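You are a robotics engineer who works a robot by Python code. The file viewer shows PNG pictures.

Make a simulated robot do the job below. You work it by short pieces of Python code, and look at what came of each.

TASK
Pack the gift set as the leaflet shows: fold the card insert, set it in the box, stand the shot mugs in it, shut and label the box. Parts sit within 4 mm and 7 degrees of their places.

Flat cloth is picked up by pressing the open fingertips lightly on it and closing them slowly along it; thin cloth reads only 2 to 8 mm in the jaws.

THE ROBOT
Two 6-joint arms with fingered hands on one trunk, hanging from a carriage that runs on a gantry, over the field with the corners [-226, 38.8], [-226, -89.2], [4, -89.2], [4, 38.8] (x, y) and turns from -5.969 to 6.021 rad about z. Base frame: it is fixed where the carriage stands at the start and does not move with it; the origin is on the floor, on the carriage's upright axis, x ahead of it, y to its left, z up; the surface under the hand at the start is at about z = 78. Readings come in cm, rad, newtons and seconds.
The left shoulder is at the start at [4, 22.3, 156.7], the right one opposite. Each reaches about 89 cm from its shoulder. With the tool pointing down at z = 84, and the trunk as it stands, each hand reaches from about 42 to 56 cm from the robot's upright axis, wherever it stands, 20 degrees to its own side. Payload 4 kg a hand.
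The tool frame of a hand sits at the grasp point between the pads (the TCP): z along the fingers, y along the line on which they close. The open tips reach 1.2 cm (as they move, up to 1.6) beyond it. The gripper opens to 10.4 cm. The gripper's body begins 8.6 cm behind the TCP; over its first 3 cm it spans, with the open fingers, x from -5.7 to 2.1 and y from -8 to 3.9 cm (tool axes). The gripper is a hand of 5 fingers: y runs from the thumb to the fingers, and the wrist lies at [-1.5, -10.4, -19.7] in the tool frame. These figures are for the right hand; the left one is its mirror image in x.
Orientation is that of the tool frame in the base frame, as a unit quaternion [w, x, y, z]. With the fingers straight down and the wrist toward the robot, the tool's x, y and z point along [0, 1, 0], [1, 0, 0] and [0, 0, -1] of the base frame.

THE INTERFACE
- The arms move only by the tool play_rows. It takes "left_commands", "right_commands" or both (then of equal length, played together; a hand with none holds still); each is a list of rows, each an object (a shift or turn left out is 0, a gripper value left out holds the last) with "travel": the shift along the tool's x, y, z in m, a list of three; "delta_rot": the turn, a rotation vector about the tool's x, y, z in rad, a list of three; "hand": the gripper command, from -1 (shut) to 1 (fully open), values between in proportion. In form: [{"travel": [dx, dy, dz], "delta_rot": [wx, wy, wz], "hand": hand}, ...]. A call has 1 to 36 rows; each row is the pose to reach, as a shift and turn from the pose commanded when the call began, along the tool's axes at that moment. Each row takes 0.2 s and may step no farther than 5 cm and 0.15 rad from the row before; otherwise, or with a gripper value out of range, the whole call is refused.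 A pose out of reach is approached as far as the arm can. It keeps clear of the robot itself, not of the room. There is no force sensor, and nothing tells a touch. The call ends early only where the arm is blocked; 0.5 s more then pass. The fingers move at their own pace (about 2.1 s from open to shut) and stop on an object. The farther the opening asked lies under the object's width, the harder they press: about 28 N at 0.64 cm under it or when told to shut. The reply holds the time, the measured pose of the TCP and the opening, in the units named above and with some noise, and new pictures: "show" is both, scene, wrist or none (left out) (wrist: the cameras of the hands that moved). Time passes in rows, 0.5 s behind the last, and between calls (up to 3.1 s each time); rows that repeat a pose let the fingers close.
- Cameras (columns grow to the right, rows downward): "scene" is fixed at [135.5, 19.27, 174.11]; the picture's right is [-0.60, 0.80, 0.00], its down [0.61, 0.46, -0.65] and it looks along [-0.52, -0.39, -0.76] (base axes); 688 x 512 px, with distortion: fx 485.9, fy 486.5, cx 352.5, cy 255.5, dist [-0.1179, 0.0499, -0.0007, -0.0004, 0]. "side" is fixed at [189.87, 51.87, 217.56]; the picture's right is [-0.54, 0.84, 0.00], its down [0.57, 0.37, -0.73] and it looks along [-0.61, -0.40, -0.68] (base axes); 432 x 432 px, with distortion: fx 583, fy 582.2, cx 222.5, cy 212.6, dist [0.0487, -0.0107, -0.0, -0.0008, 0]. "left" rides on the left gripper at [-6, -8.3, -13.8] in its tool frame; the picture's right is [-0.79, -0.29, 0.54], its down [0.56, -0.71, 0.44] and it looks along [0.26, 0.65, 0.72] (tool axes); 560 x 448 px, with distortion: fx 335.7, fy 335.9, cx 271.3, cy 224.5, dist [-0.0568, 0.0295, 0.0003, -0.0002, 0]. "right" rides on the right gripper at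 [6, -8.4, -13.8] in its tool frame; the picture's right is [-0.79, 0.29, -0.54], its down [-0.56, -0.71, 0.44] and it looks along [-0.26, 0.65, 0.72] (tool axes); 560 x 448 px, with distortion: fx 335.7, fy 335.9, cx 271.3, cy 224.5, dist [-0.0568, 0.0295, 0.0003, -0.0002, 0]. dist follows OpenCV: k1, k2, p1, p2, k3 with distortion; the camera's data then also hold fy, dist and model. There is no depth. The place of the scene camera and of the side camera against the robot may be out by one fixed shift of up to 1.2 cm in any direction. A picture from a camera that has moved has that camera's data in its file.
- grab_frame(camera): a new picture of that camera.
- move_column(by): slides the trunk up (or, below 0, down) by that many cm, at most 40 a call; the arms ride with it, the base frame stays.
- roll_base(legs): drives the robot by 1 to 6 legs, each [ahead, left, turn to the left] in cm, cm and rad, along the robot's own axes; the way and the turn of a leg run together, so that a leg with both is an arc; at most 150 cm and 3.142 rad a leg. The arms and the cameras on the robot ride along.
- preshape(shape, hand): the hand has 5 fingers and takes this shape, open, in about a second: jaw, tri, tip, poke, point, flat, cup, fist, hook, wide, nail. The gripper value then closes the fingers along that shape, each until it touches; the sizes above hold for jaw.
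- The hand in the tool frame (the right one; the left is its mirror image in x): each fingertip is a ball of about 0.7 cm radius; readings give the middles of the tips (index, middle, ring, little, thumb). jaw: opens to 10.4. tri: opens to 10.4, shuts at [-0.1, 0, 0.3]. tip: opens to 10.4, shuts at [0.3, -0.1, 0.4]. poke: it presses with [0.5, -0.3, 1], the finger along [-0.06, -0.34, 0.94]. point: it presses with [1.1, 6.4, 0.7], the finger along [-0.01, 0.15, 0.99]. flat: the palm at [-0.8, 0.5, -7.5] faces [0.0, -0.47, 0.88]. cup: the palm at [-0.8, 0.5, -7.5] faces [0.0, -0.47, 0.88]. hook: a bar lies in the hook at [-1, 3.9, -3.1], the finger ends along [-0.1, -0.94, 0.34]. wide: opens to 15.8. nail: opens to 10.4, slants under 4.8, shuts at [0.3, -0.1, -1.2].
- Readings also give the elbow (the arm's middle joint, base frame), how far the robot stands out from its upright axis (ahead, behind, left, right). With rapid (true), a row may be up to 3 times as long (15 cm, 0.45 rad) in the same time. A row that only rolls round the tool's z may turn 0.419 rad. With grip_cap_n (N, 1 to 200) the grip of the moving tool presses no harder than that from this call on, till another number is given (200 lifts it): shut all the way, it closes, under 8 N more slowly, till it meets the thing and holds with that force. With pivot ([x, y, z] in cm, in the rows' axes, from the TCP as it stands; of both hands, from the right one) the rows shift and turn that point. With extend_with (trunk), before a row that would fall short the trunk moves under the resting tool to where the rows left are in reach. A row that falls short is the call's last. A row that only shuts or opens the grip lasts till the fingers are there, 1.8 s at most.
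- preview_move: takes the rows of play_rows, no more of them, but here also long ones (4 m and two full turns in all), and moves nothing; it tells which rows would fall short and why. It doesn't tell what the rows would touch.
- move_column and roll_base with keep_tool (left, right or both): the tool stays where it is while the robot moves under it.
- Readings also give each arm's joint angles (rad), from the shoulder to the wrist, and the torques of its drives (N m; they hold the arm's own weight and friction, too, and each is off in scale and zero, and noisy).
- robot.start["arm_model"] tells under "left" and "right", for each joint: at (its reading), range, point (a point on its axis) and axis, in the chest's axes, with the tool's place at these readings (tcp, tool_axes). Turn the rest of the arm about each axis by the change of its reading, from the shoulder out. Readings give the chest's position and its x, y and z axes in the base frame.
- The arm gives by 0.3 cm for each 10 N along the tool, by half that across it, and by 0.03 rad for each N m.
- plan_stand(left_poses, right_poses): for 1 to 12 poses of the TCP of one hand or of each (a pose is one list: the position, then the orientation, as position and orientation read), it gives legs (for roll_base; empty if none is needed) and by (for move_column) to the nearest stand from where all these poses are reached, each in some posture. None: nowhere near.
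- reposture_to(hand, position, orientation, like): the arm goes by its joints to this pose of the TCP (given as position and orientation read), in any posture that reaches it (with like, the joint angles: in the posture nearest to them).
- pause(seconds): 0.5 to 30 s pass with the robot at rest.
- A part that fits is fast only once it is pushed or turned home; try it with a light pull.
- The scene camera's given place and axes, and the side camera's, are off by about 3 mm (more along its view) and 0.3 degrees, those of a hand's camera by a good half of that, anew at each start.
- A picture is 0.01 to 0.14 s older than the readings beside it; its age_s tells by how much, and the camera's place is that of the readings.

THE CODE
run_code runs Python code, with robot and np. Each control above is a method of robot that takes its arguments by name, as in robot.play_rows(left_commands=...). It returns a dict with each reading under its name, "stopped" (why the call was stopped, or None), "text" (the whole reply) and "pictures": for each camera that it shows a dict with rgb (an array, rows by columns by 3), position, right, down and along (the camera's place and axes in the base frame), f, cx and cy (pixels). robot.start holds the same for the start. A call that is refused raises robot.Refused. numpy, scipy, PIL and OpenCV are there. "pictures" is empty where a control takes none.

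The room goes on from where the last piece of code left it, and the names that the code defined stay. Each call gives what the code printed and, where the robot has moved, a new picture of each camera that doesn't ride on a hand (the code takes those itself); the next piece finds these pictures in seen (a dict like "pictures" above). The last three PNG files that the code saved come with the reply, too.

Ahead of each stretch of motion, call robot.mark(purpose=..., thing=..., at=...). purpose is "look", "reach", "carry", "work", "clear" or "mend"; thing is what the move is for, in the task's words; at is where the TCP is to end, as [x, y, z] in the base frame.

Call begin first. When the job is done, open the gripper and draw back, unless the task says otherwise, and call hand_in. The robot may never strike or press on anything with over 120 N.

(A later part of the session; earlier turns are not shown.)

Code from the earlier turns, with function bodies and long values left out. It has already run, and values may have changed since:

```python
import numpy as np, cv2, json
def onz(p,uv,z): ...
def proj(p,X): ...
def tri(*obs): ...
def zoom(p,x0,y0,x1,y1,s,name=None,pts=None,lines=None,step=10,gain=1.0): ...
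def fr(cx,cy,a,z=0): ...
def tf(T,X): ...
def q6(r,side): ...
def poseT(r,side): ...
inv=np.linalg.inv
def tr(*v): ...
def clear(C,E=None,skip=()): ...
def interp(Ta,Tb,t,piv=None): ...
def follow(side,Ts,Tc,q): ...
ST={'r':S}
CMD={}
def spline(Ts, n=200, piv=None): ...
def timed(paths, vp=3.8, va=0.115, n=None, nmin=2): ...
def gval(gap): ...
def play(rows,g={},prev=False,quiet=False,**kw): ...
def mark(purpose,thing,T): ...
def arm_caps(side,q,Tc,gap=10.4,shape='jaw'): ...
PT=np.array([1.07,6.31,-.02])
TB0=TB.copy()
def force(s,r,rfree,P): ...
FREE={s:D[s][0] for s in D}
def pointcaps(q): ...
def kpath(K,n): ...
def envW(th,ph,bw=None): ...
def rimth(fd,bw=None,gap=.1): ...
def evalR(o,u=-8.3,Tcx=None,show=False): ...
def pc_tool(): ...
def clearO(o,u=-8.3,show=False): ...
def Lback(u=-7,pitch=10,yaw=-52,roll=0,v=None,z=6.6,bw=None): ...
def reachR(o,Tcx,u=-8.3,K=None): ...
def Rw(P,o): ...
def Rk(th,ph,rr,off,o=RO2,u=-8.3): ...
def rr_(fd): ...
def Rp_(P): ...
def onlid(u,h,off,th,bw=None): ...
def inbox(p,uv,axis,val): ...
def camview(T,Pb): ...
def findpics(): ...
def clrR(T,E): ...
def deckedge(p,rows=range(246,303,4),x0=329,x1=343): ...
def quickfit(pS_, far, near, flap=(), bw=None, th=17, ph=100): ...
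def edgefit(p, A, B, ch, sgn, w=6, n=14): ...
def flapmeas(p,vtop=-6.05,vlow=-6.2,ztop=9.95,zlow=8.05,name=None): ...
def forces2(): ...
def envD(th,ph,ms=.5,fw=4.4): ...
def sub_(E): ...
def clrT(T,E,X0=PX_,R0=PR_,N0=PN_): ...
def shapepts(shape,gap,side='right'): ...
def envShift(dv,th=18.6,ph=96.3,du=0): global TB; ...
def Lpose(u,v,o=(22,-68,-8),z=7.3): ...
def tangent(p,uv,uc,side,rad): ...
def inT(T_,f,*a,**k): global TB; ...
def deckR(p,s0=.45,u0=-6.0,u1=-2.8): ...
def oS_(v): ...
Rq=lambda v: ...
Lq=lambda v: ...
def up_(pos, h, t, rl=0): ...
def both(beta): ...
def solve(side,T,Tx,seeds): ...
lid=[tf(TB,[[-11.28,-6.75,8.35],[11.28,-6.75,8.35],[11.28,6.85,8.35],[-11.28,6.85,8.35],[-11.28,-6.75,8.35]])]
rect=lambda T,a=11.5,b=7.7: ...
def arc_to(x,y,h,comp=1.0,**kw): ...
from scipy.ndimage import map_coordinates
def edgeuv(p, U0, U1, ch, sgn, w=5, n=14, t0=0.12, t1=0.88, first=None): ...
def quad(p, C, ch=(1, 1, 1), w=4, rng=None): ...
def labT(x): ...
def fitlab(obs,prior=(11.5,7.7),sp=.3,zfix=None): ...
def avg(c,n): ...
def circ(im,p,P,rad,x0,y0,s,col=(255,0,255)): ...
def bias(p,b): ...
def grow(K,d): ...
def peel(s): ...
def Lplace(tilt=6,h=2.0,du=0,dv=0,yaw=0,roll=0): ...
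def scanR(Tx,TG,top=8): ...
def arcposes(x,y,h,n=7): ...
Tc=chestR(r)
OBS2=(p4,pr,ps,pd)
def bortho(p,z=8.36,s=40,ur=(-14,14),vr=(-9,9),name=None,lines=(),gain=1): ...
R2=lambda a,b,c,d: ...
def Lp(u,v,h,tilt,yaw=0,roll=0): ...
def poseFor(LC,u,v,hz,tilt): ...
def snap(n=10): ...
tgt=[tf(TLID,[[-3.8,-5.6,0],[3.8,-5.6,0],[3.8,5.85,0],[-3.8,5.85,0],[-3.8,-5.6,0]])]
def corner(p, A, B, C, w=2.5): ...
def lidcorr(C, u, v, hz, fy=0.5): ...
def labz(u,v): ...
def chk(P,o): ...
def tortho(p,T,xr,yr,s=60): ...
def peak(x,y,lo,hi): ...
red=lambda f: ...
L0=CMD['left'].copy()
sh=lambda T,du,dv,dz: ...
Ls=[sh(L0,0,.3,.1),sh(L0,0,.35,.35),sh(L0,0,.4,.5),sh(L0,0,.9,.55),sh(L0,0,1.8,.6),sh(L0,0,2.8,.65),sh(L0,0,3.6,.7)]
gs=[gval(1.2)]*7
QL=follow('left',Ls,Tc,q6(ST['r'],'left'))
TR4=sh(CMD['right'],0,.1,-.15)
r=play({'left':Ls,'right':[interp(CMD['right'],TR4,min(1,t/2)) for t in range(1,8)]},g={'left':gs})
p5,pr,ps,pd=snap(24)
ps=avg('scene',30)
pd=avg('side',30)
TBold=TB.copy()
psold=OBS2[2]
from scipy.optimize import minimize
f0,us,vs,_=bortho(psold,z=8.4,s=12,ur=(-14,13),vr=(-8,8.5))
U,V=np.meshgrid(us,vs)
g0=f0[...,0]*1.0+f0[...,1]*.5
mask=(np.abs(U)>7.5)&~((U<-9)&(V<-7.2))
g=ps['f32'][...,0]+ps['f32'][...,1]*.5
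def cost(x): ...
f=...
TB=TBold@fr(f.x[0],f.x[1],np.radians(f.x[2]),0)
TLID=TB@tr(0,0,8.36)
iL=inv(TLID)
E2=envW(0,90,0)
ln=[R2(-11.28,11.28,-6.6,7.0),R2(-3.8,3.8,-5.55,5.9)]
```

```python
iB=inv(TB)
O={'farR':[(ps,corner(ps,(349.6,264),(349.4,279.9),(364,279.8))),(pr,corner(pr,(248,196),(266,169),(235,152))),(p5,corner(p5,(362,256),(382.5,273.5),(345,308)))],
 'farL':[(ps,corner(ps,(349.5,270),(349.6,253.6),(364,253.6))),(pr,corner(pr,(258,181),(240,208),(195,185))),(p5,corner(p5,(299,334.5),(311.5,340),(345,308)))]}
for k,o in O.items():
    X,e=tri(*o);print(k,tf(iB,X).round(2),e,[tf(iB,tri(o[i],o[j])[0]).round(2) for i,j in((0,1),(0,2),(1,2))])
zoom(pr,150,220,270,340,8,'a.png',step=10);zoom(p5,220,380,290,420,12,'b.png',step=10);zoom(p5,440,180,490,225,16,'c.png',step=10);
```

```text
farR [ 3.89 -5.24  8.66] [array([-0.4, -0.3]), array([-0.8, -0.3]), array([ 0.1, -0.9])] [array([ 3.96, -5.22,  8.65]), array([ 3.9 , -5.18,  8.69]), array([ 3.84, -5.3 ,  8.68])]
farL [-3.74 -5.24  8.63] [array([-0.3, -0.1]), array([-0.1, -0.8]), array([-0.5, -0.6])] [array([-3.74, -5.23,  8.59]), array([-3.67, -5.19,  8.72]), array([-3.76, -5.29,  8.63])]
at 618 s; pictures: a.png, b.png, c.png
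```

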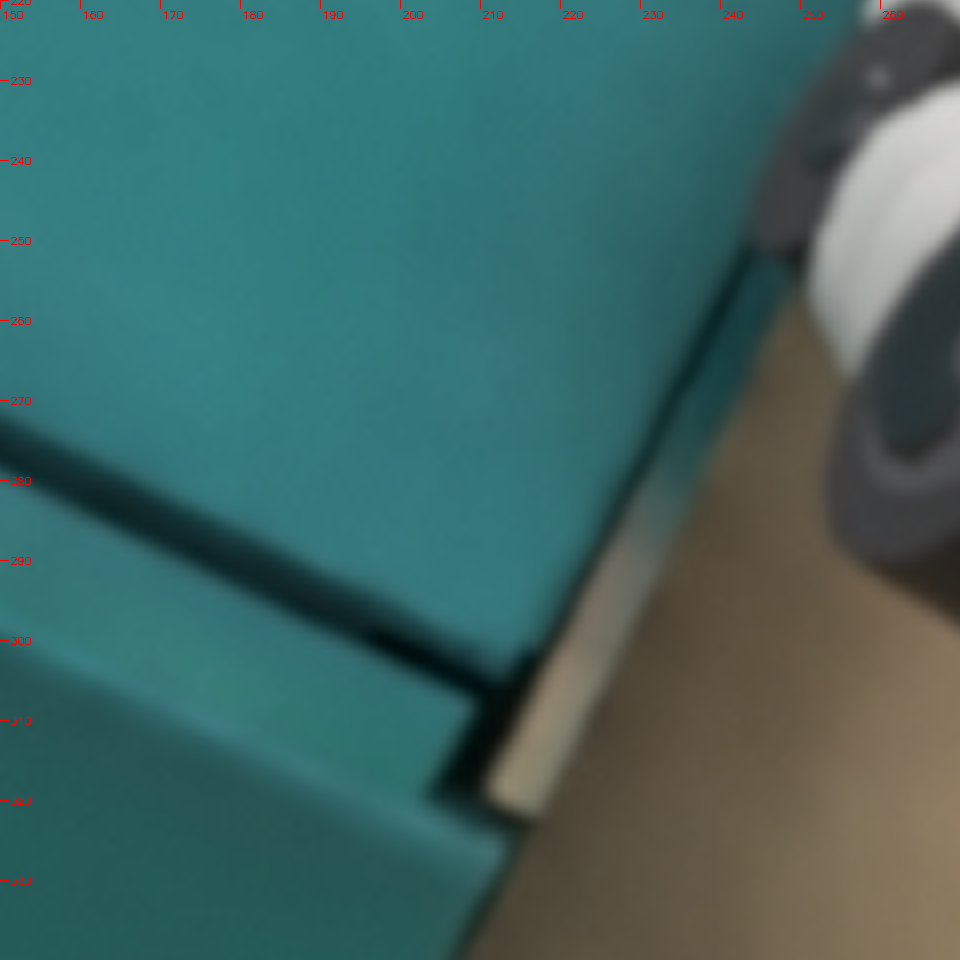

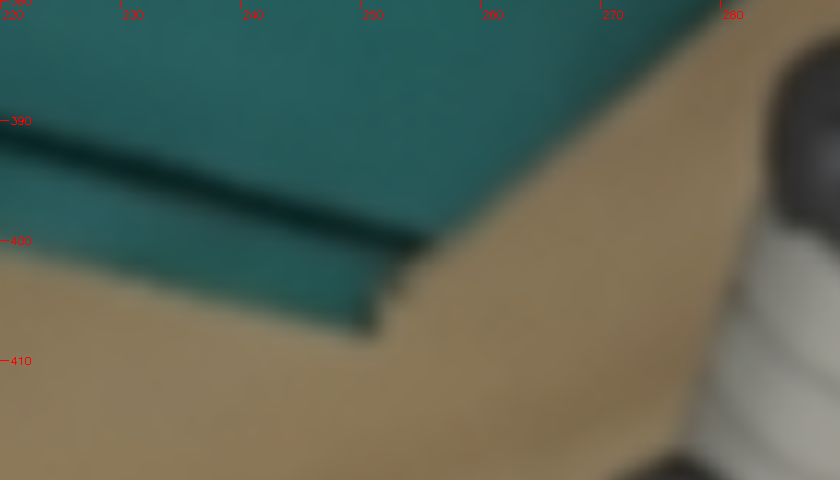

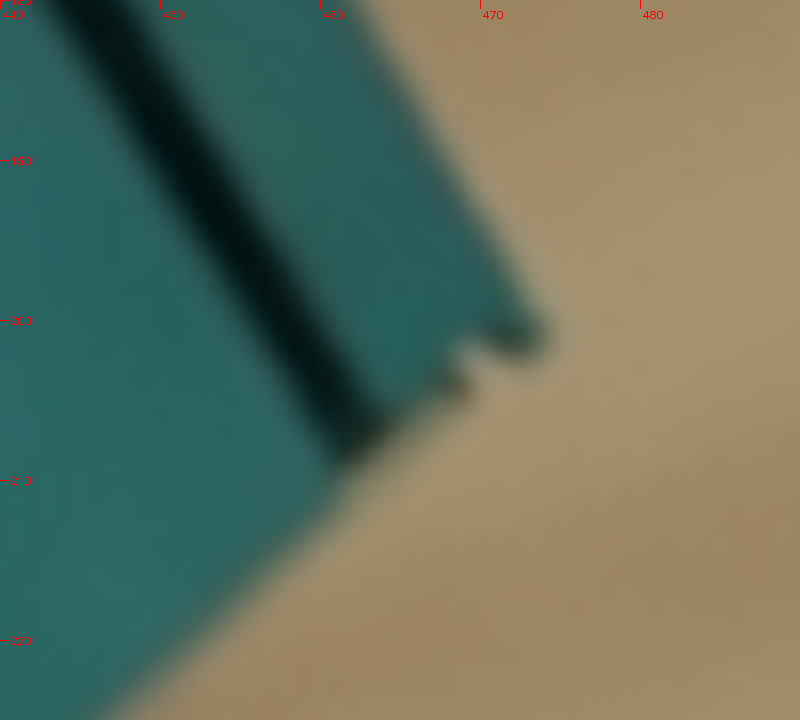

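```python
On=[(ps,corner(ps,(380,275.7),(398.2,270.7),(397.7,263))),(p5,corner(p5,(290,256),(320,225.5),(350,247))),(pr,corner(pr,(120,67.5),(152,66),(185,108)))]
Xn,e=tri(*On);print('nearR',tf(iB,Xn).round(2),e)
Xf=tri(*O['farR'])[0]
Ok=[(ps,corner(ps,(352,279.8),(367,279.8),(392,272.4))),(pr,None)]
# kink of the right edge: intersect the two edge lines in the scene picture, at the stuck tile's height
Xk=onz(ps,Ok[0][1],Xf[2]+.03);print('kink',tf(iB,Xk).round(2),'lengths',np.linalg.norm(Xk-Xf).round(2),np.linalg.norm(Xn-Xk).round(2))
# v-profiles across lid ends in the scene + right + left cameras
for nm,p in(('scene',ps),('side',pd),('right',pr),('left',p5)):
    f,us,vs,_=bortho(p,z=8.42,s=50,ur=(-11,11),vr=(-8.5,8.5));teal=f[...,1]-f[...,0]
    for a,b in((-10.5,-8.5),(6,10)):
        g=np.gradient(teal[:,(us>a)&(us<b)].mean(1));print(nm,(a,b),'back',peak(vs,g,6.3,8),'front',peak(vs,-g,-7.5,-5.9))
```

```text
nearR [ 3.95  5.59 11.96] [array([ 0.1, -0.5]), array([-0.7, -2. ]), array([1.2, 0.5])]
kink [ 3.97 -1.12  8.69] lengths 4.12 7.46
scene (-10.5, -8.5) back 7.14 front -6.46
scene (6, 10) back 7.1 front -6.49
side (-10.5, -8.5) back 6.93 front -6.4
side (6, 10) back 7.0 front -6.49
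code511:5: RuntimeWarning: invalid value encountered in scalar divide
  k=(x>lo)&(x<hi);x,y=x[k],y[k];y=y-(y.min()+.5*(y.max()-y.min()));w=np.maximum(y,0);return round(float((x*w).sum()/w.sum()),2)
right (-10.5, -8.5) back nan front -6.75
right (6, 10) back 7.33 front -6.54
left (-10.5, -8.5) back 7.86 front -6.78
left (6, 10) back 6.86 front -6.72
at 618 s; pictures: none, as the robot has not moved
```

```python
r=ST['r'];TL=poseT(r,'left');print('tips (box)',tf(iB@TL,np.array(r['left_fingertips'])).round(2));print('nearR in tool',tf(inv(TL),Xn).round(2))
XnL,e=tri((pr,np.array([80.5,68.5])),(ps,np.array([397.5,244.3])));print('nearL',tf(iB,XnL).round(2),tf(inv(TL),XnL).round(2),e)
n=np.cross(Xn-Xk,XnL-Xn);n/=np.linalg.norm(n);n*=np.sign(n[2]);tp=tf(TL,np.array(r['left_fingertips']));print('tip centres above label plane',((tp-Xn)@n).round(2))
zoom(pr,0,0,200,130,6,'a.png',step=20,gain=1.3);zoom(ps,380,230,430,285,16,'b.png',gain=1.3)
print('right tip',tf(iB@poseT(r,'right'),PT))
```

```text
tips (box) [[ 0.93  4.68 10.75]
 [-0.74  4.89 10.62]
 [-2.34  5.41 10.49]
 [-4.16  6.79 10.24]
 [-0.31  4.39 13.45]]
nearR in tool [-3.77  1.15 -0.88]
nearL [-3.59  5.72 11.92] [ 3.63 -0.23 -0.5 ] [array([-2.9, -2.5]), array([-0.6,  0.4])]
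tip centres above label plane [-0.65 -0.84 -1.16 -1.97  1.92]
right tip [-1.86 -7.25  9.02]
at 618 s; pictures: a.png, b.png
```

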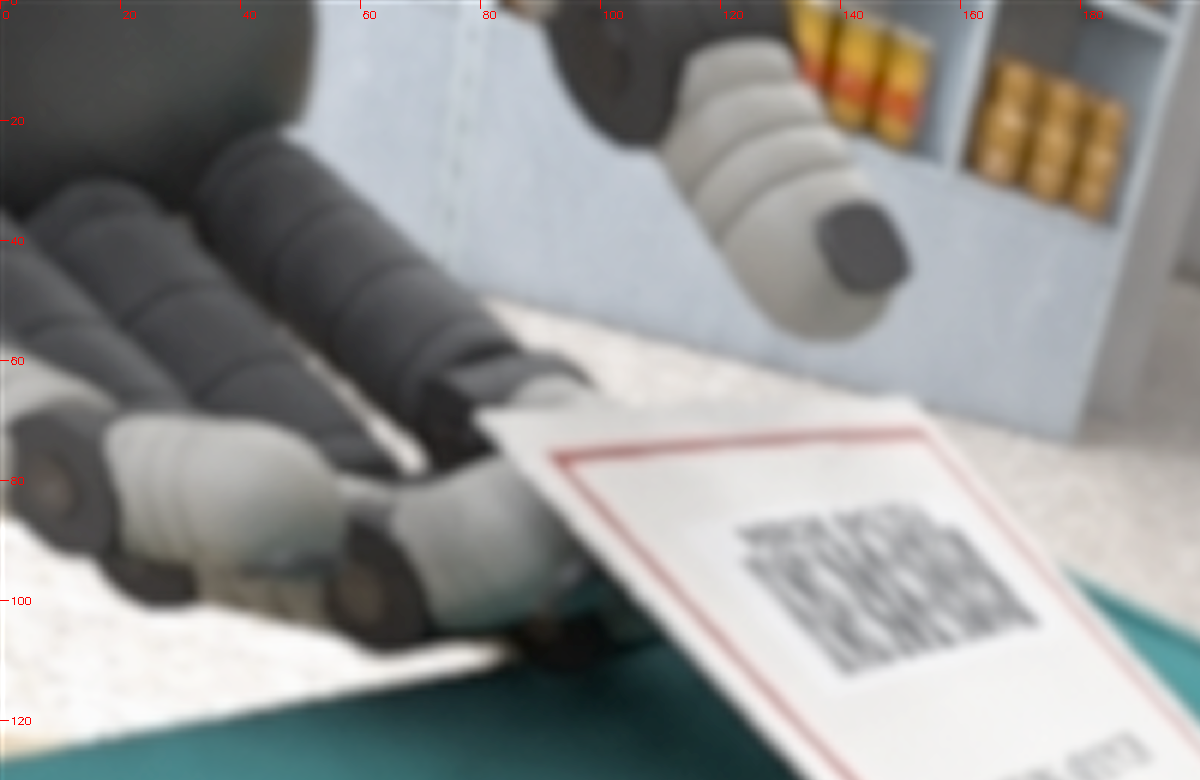

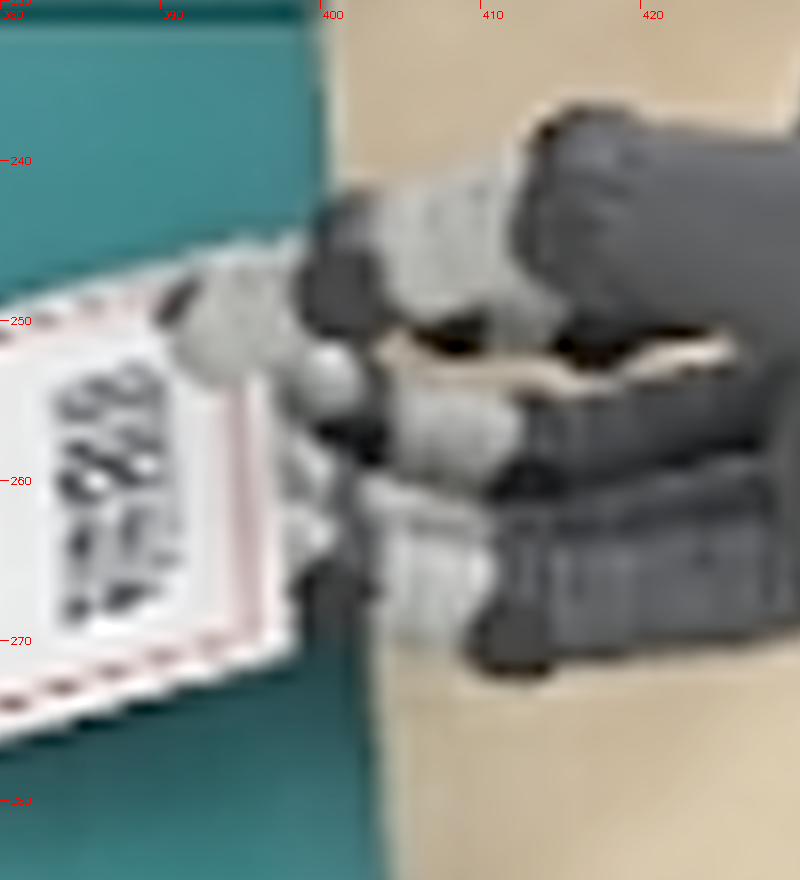

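```python
L0=CMD['left'].copy();Ls=[sh(L0,0,.3,-.05),sh(L0,0,.7,-.1),sh(L0,0,1.1,-.15),sh(L0,0,1.5,-.15)]
QL=follow('left',Ls,Tc,q6(ST['r'],'left'));print([clear(arm_caps('left',q,Tc,2.2,'jaw'),E2)[0] for q in QL])
TR5=sh(CMD['right'],0,0,1.2)
mark('clear','label',Ls[-1])
r=play({'left':Ls,'right':[interp(CMD['right'],TR5,t) for t in(.3,.65,.9,1)]},g={'left':[gval(2.2)]*4});print('reach' in r['text'],r['left_fingertips'])
p5,pr,ps,pd=snap(12)
bortho(ps,name='a.png',lines=ln,gain=1.3);zoom(pr,0,0,340,340,3,'b.png',step=20);zoom(p5,150,130,450,400,4,'c.png',step=20);
```

```text
[(0.5, 'f2', 'lid'), (0.5, 'f2', 'lid'), (0.5, 'f2', 'lid'), (0.5, 'f2', 'lid')]
t 618.9 stopped None base [3.12, -28.41, -0.002] chest [3.13, -28.23, 124.72]
left [71.86, -14.96, 90.11] [0.237, -0.151, 0.752, -0.596] gap 2.38 q [ 0.57 -0.03  1.4   0.51 -1.42  2.12]
right [74.66, -31.51, 85.56] [-0.041, 0.395, 0.89, 0.222] gap 9.63 q [ 0.84 -0.14  0.82  0.78 -1.01 -0.78]
left meas-cmd [-0.14  0.08  0.06] [ 0.19  0.06 -0.28]
right meas-cmd [-0.27  0.19 -0.02] [ 0.29  0.27 -0.05]
False [[-0.81, 1.81, 0.42], [1.01, 2.26, 0.53], [2.68, 1.81, -0.01], [4.67, 1.92, -1.22], [-0.06, -1.9, 0.28]]
at 619 s; pictures: scene, side, a.png, b.png, c.png
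```

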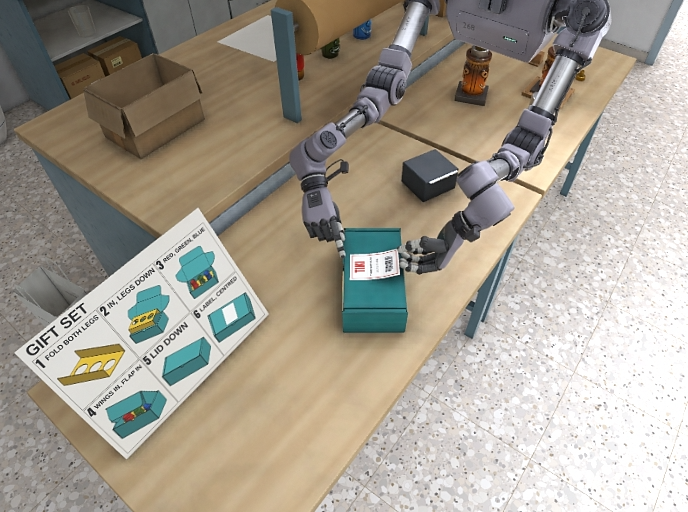

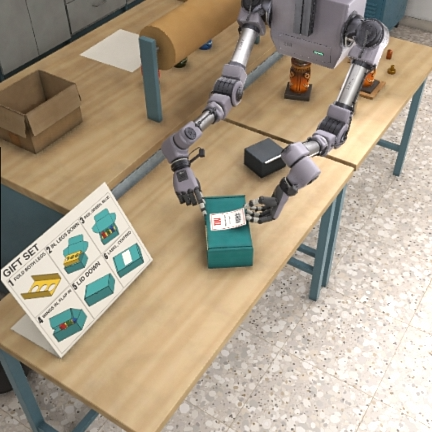

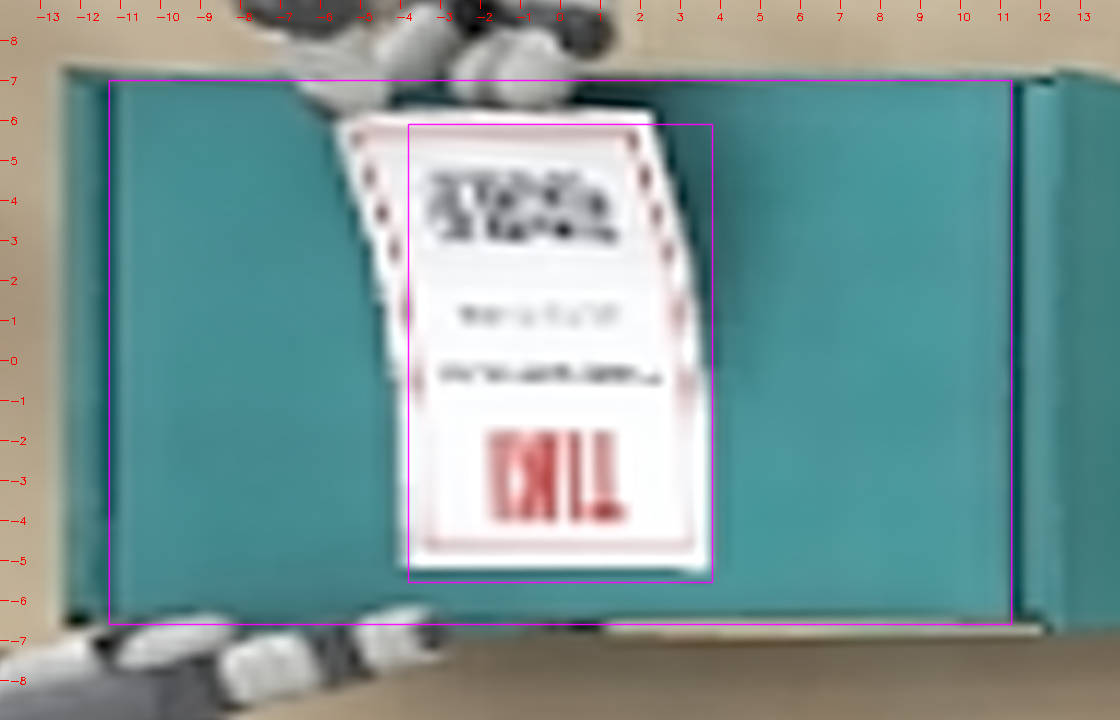

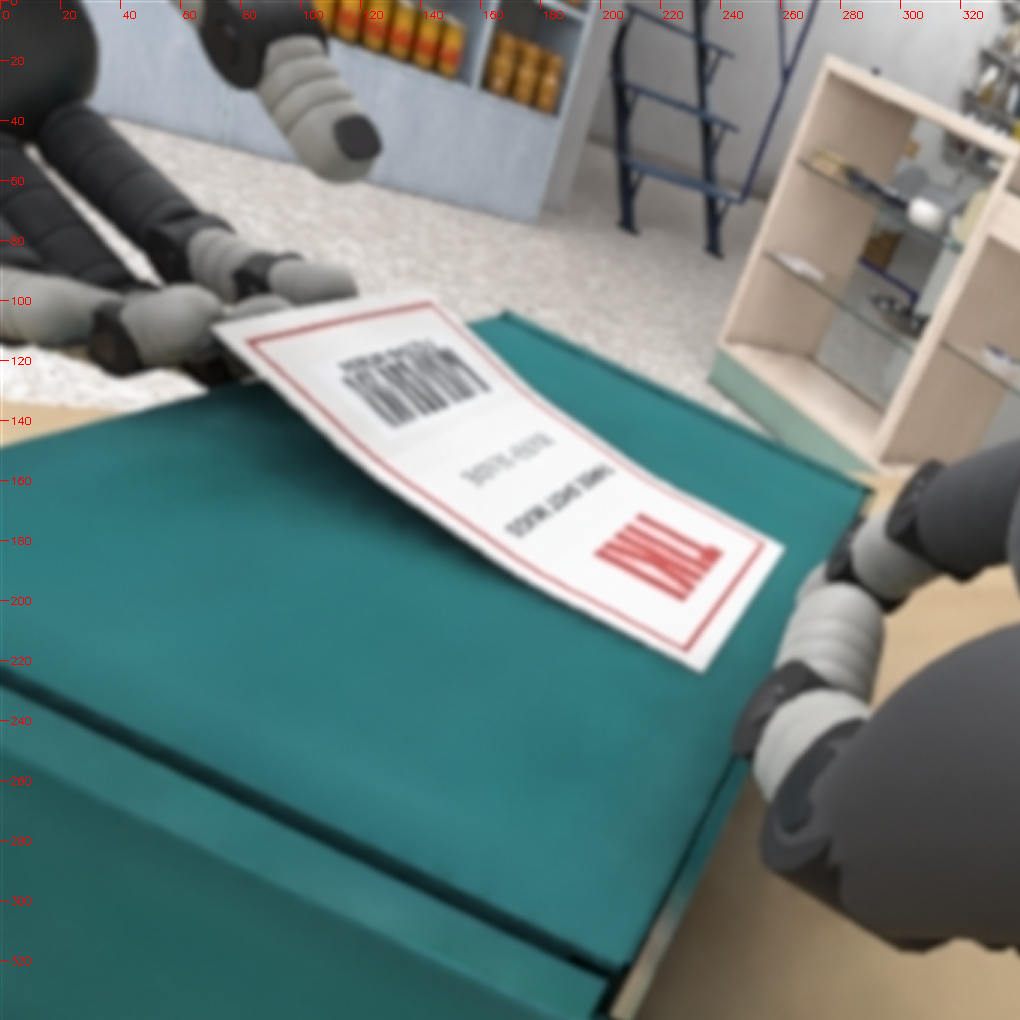

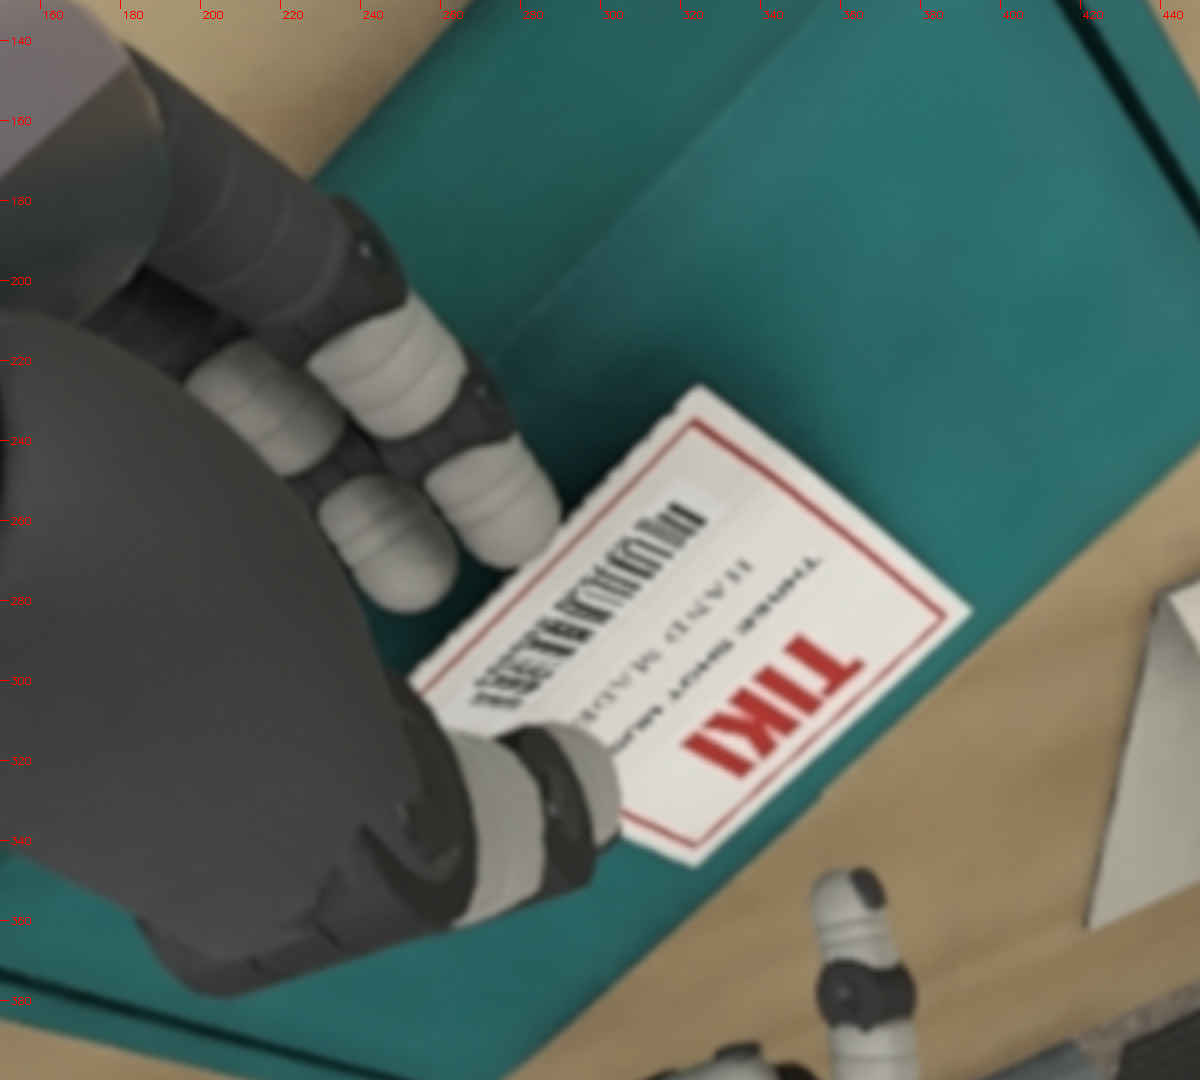

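```python
HB=np.degrees(np.arctan2(TB[1,0],TB[0,0]));print(tf(iB,TB0[:3,3]).round(2))
def Lb(u,v,z,tilt=3,yaw=0,roll=0):return up_(tf(TB,[u,v,z]),HB-90+yaw,tilt,roll)
L0=CMD['left'].copy();print(tf(iB,L0[:3,3]).round(2))
K=[L0,sh(L0,0,2.0,0),Lb(0,10.6,10.5,7,-4,6),Lb(0,10.2,6.5,4,-1,1),Lb(0,9.0,5.0)]
rowsA=timed({'left':spline(K)},vp=1.7)['left'];rowsB=[Lb(0,v,5.0) for v in np.arange(8.55,4.9,-.5)]
gA=np.interp(np.arange(len(rowsA)),[0,3,6],[2.2,2.2,.6]);qL=q6(ST['r'],'left');QL=follow('left',rowsA+rowsB,Tc,qL)
for i,(T,q) in enumerate(zip(rowsA+rowsB,QL)):print(tf(iB,T[:3,3]).round(1),q.round(2),clear(arm_caps('left',q,Tc,gA[min(i,len(gA)-1)],'jaw'),E2)[:2])
print(clear(pointcaps(q6(ST['r'],'right')),E2),clrT(sh(poseT(ST['r'],'right'),0,3.2,0),E2))
```

```text
[ 1.22 -4.9   0.  ]
[-0.07  6.35 11.95]
[-0.1  6.9 12. ] [ 0.56 -0.02  1.4   0.52 -1.41  2.13] [(0.6, 'f2', 'lid'), (0.7, 'f2', 'back')]
[-0.1  8.1 12. ] [ 0.54  0.    1.44  0.54 -1.43  2.13] [(1.3, 'f1', 'back'), (1.3, 'f1', 'lid')]
[-0.   9.5 11.6] [ 0.52  0.04  1.46  0.6  -1.44  2.14] [(2.1, 'f1', 'back'), (2.1, 'f1', 'lid')]
[-0.  10.6 10.6] [ 0.5   0.08  1.45  0.69 -1.42  2.16] [(2.7, 'f0', 'back'), (2.7, 'f0', 'lid')]
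[ 0.  10.5  9.1] [ 0.48  0.09  1.42  0.73 -1.37  2.16] [(2.5, 'f0', 'back'), (2.7, 'f0', 'lid')]
[ 0.  10.4  7.6] [ 0.48  0.09  1.38  0.75 -1.33  2.17] [(2.2, 'th', 'back'), (2.3, 'th', 'lid')]
[ 0.  10.1  6.2] [ 0.48  0.08  1.33  0.77 -1.29  2.16] [(1.9, 'th', 'back'), (2.1, 'th', 'lid')]
[0.  9.3 5.3] [ 0.49  0.07  1.28  0.77 -1.25  2.15] [(1.1, 'th', 'back'), (1.4, 'f1', 'table')]
[0. 9. 5.] [ 0.49  0.06  1.26  0.77 -1.24  2.14] [(0.8, 'th', 'back'), (1.0, 'f1', 'table')]
[0.  8.6 5. ] [ 0.5   0.05  1.25  0.76 -1.23  2.14] [(0.3, 'th', 'back'), (1.0, 'f1', 'table')]
[0.  8.1 5. ] [ 0.51  0.05  1.23  0.75 -1.23  2.14] [(-0.2, 'th', 'back'), (1.0, 'f1', 'table')]
[0.  7.6 5. ] [ 0.52  0.04  1.22  0.75 -1.22  2.14] [(-0.7, 'th', 'back'), (1.0, 'f1', 'table')]
[-0.   7.1  5. ] [ 0.53  0.03  1.2   0.74 -1.22  2.14] [(-0.7, 'th', 'back'), (0.9, 'th', 'lid')]
[0.  6.5 5. ] [ 0.54  0.02  1.18  0.73 -1.21  2.13] [(-0.8, 'th', 'back'), (0.7, 'th', 'lid')]
[0. 6. 5.] [ 0.55  0.01  1.17  0.73 -1.2   2.13] [(-0.8, 'f2', 'back'), (0.4, 'th', 'lid')]
[0.  5.5 5. ] [ 0.56  0.    1.15  0.72 -1.2   2.13] [(-0.9, 'th', 'back'), (0.2, 'th', 'lid')]
[0. 5. 5.] [ 0.58 -0.    1.13  0.71 -1.19  2.13] [(-0.7, 'f3', 'back'), (-0.1, 'th', 'lid')]
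[(1.1, 'f0', 'front'), (1.1, 'f0', 'lid'), (1.2, 'f0', 'flap')] (0.57, 'fc', 'lid')
at 619 s; pictures: none, as the robot has not moved
```

```python
K=[L0,sh(L0,0,2.0,0),Lb(0,10.6,10.5,7,-4,6),Lb(0,10.2,6.8,2,-1,1),Lb(0,9.0,5.4,0)]
rowsA=timed({'left':spline(K)},vp=1.7)['left'];gA=np.interp(np.arange(len(rowsA)),[0,2,6],[2.2,2.2,.6]);n=len(rowsA)
TR6=sh(CMD['right'],0,0,.8)
mark('clear','label',rowsA[-1])
r=play({'left':rowsA,'right':[interp(CMD['right'],TR6,min(1,(i+1)/4)) for i in range(n)]},g={'left':[gval(a) for a in gA]});print('reach' in r['text'],r['left_fingertips'])
print(tf(iB@poseT(r,'left'),np.array(r['left_fingertips'])).round(2));FREE['left']=(q6(r,'left'),r['left_joint torques'])
p5,pr,ps,pd=snap(16)
bortho(ps,name='a.png',lines=ln,gain=1.3);zoom(pr,0,0,340,340,3,'b.png',step=20);zoom(p5,0,0,560,448,2,'c.png',step=50);
```

```text
t 621.2 stopped None base [3.12, -28.41, -0.002] chest [3.14, -28.22, 124.72]
left [70.43, -12.59, 83.58] [0.224, -0.223, 0.672, -0.669] gap 0.52 q [ 0.48  0.08  1.28  0.84 -1.22  2.12]
right [74.88, -31.57, 86.63] [-0.04, 0.395, 0.891, 0.221] gap 9.63 q [ 0.83 -0.14  0.85  0.76 -1.03 -0.75]
left meas-cmd [-0.03  0.29  0.08] [ 0.26  0.   -0.1 ]
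right meas-cmd [-0.05  0.13  0.25] [ 0.12  0.21 -0.03]
False [[-0.61, 0.91, 0.41], [1.05, 0.94, 0.43], [2.61, 1.1, 0.04], [4.59, 1.22, -1.21], [-0.01, -0.82, 0.19]]
[[ 0.76  8.84  4.57]
 [-0.9   8.83  4.54]
 [-2.46  9.22  4.37]
 [-4.44 10.47  4.25]
 [ 0.16  9.06  6.3 ]]
at 621 s; pictures: scene, side, a.png, b.png, c.png
```

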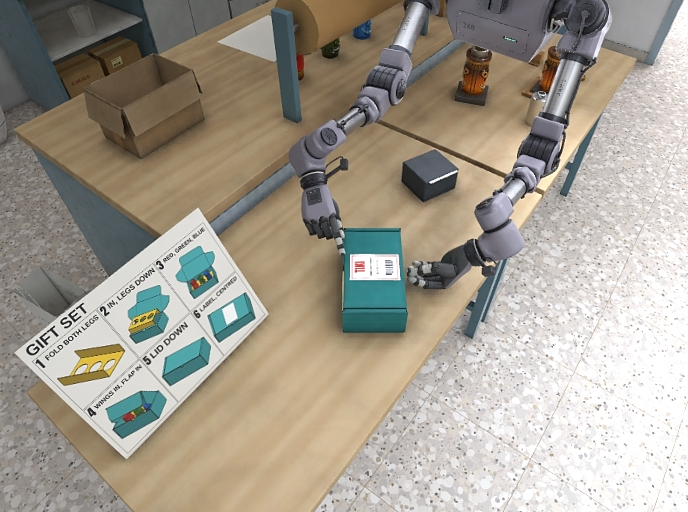

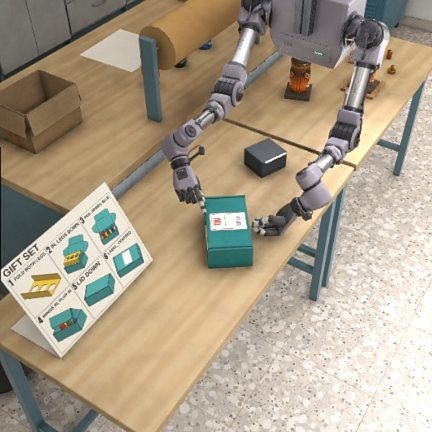

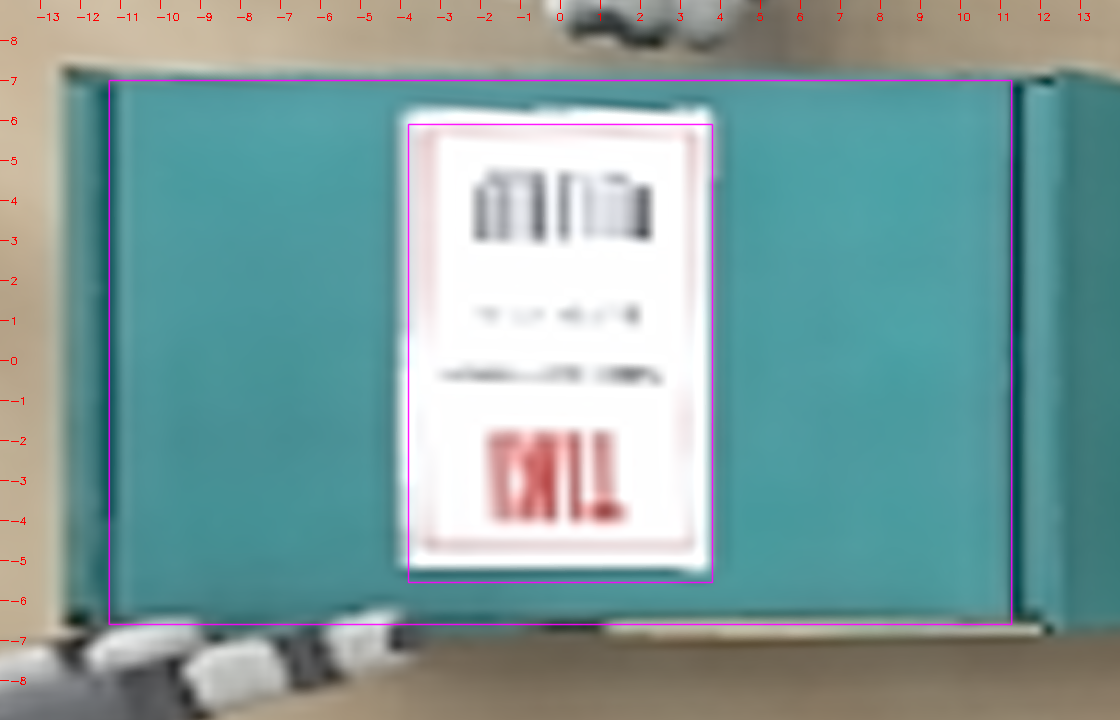

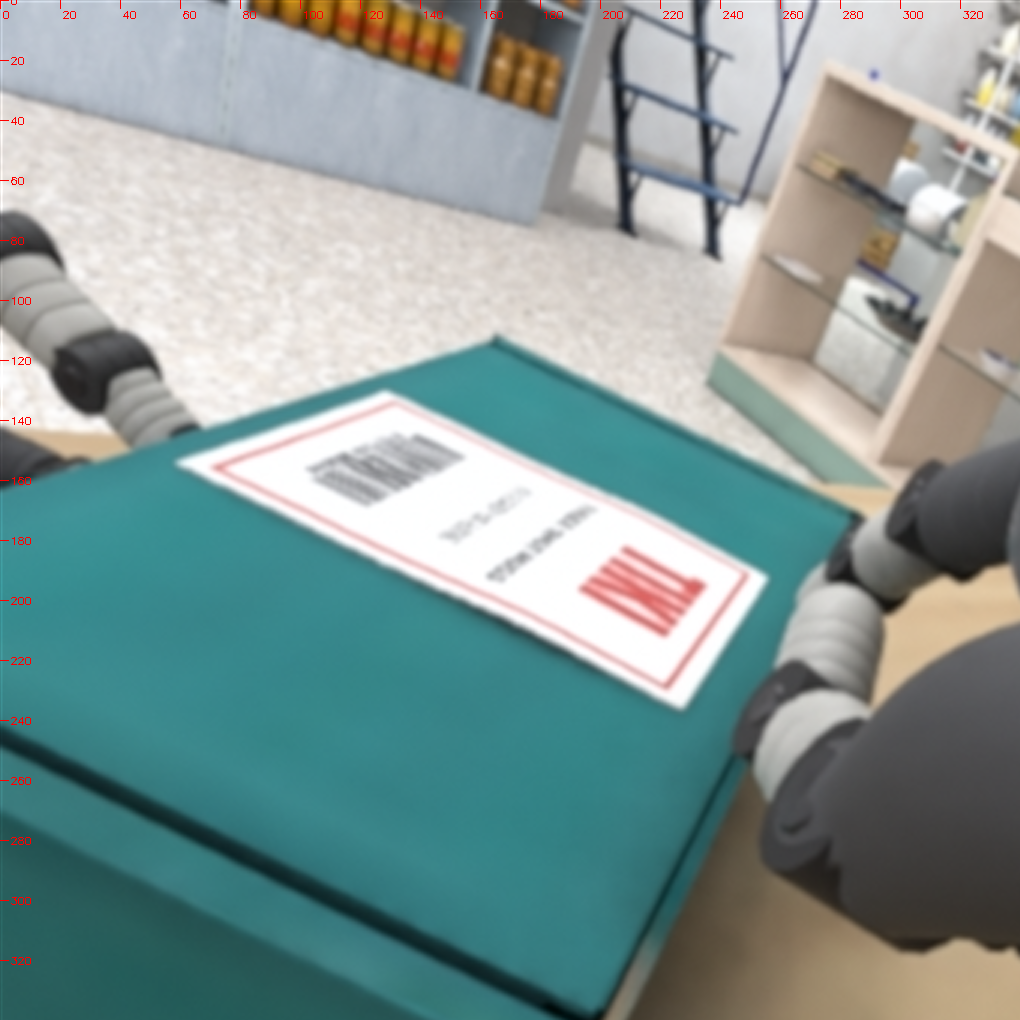

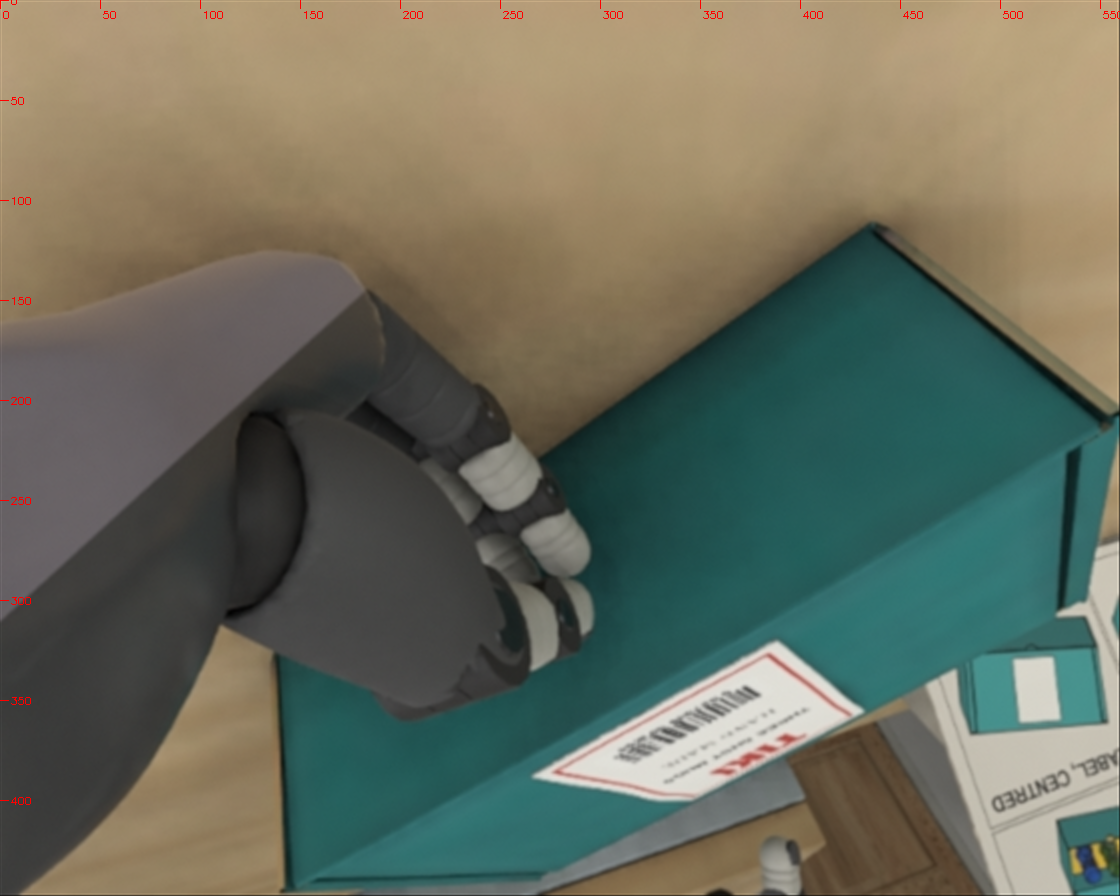

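```python
rowsB=[Lb(0,v,5.4,0) for v in (8.5,8.05,7.65,7.2,6.7,6.2,5.7,5.25,4.9)]
mark('mend','box',rowsB[-1])
r=play({'left':rowsB});print('reach' in r['text'],r['left_fingertips']);force('left',r,FREE['left'],poseT(r,'left')[:3,3])
p5,pr,ps,pd=snap(24)
TB=TB@tr(0,.1,0);TBold=TB.copy();
def regbox(ps,x0):
    g=ps['f32'][...,0]+ps['f32'][...,1]*.5
    def cost(x):
        T=TB@fr(x[0],x[1],np.radians(x[2]),0);uv=proj(ps,tf(T,np.c_[U[mask],V[mask],np.full(mask.sum(),8.4)]));a=map_coordinates(g,uv[:,::-1].T,order=1);return np.mean(np.minimum(np.abs(a-g0[mask]),30))
    best=min((minimize(cost,x,method='Nelder-Mead',options=dict(initial_simplex=np.array(x)+np.vstack([np.zeros(3),np.diag([.4,.4,1.5])]))) for x in x0),key=lambda f:f.fun);print(best.x.round(2),best.fun)
    return TB@fr(best.x[0],best.x[1],np.radians(best.x[2]),0)
TB=regbox(ps,[[0,-3,a] for a in(-5,0,5)]);iB=inv(TB);TLID=TB@tr(0,0,8.36);iL=inv(TLID);E2=envW(0,90,0);ENV=E2;HB=np.degrees(np.arctan2(TB[1,0],TB[0,0]))
print('TB',TB[:2,3],HB,'from start',np.linalg.norm(TB[:2,3]-TB0[:2,3]))
bortho(ps,name='a.png',lines=ln,gain=1.3);bortho(pr,name='b.png',lines=ln,gain=1.3);zoom(p5,0,0,560,448,2,'c.png',step=50);
```

```text
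t 623.4 stopped None base [3.12, -28.41, -0.002] chest [3.12, -28.22, 124.72]
left [72.79, -16.05, 83.62] [0.224, -0.224, 0.673, -0.668] gap 0.53 q [ 0.56  0.01  1.15  0.77 -1.17  2.1 ]
left meas-cmd [-0.14  0.11  0.12] [ 0.38  0.13 -0.02]
False [[-0.64, 0.93, 0.41], [0.93, 0.93, 0.31], [2.61, 1.1, 0.04], [4.54, 1.05, -1.26], [0.03, -1.1, 0.3]]
left dt [ 1.7  -0.92 -0.42  0.26  0.2  -0.05] F on thing (box axes) [ 0.7 -3.1 -0.5]
[-0.02 -3.04 -3.11] 10.337668145675993
TB [ 77.62 -22.43] 33.85575511095618 from start 2.325079397630548
at 623 s; pictures: scene, side, a.png, b.png, c.png
```

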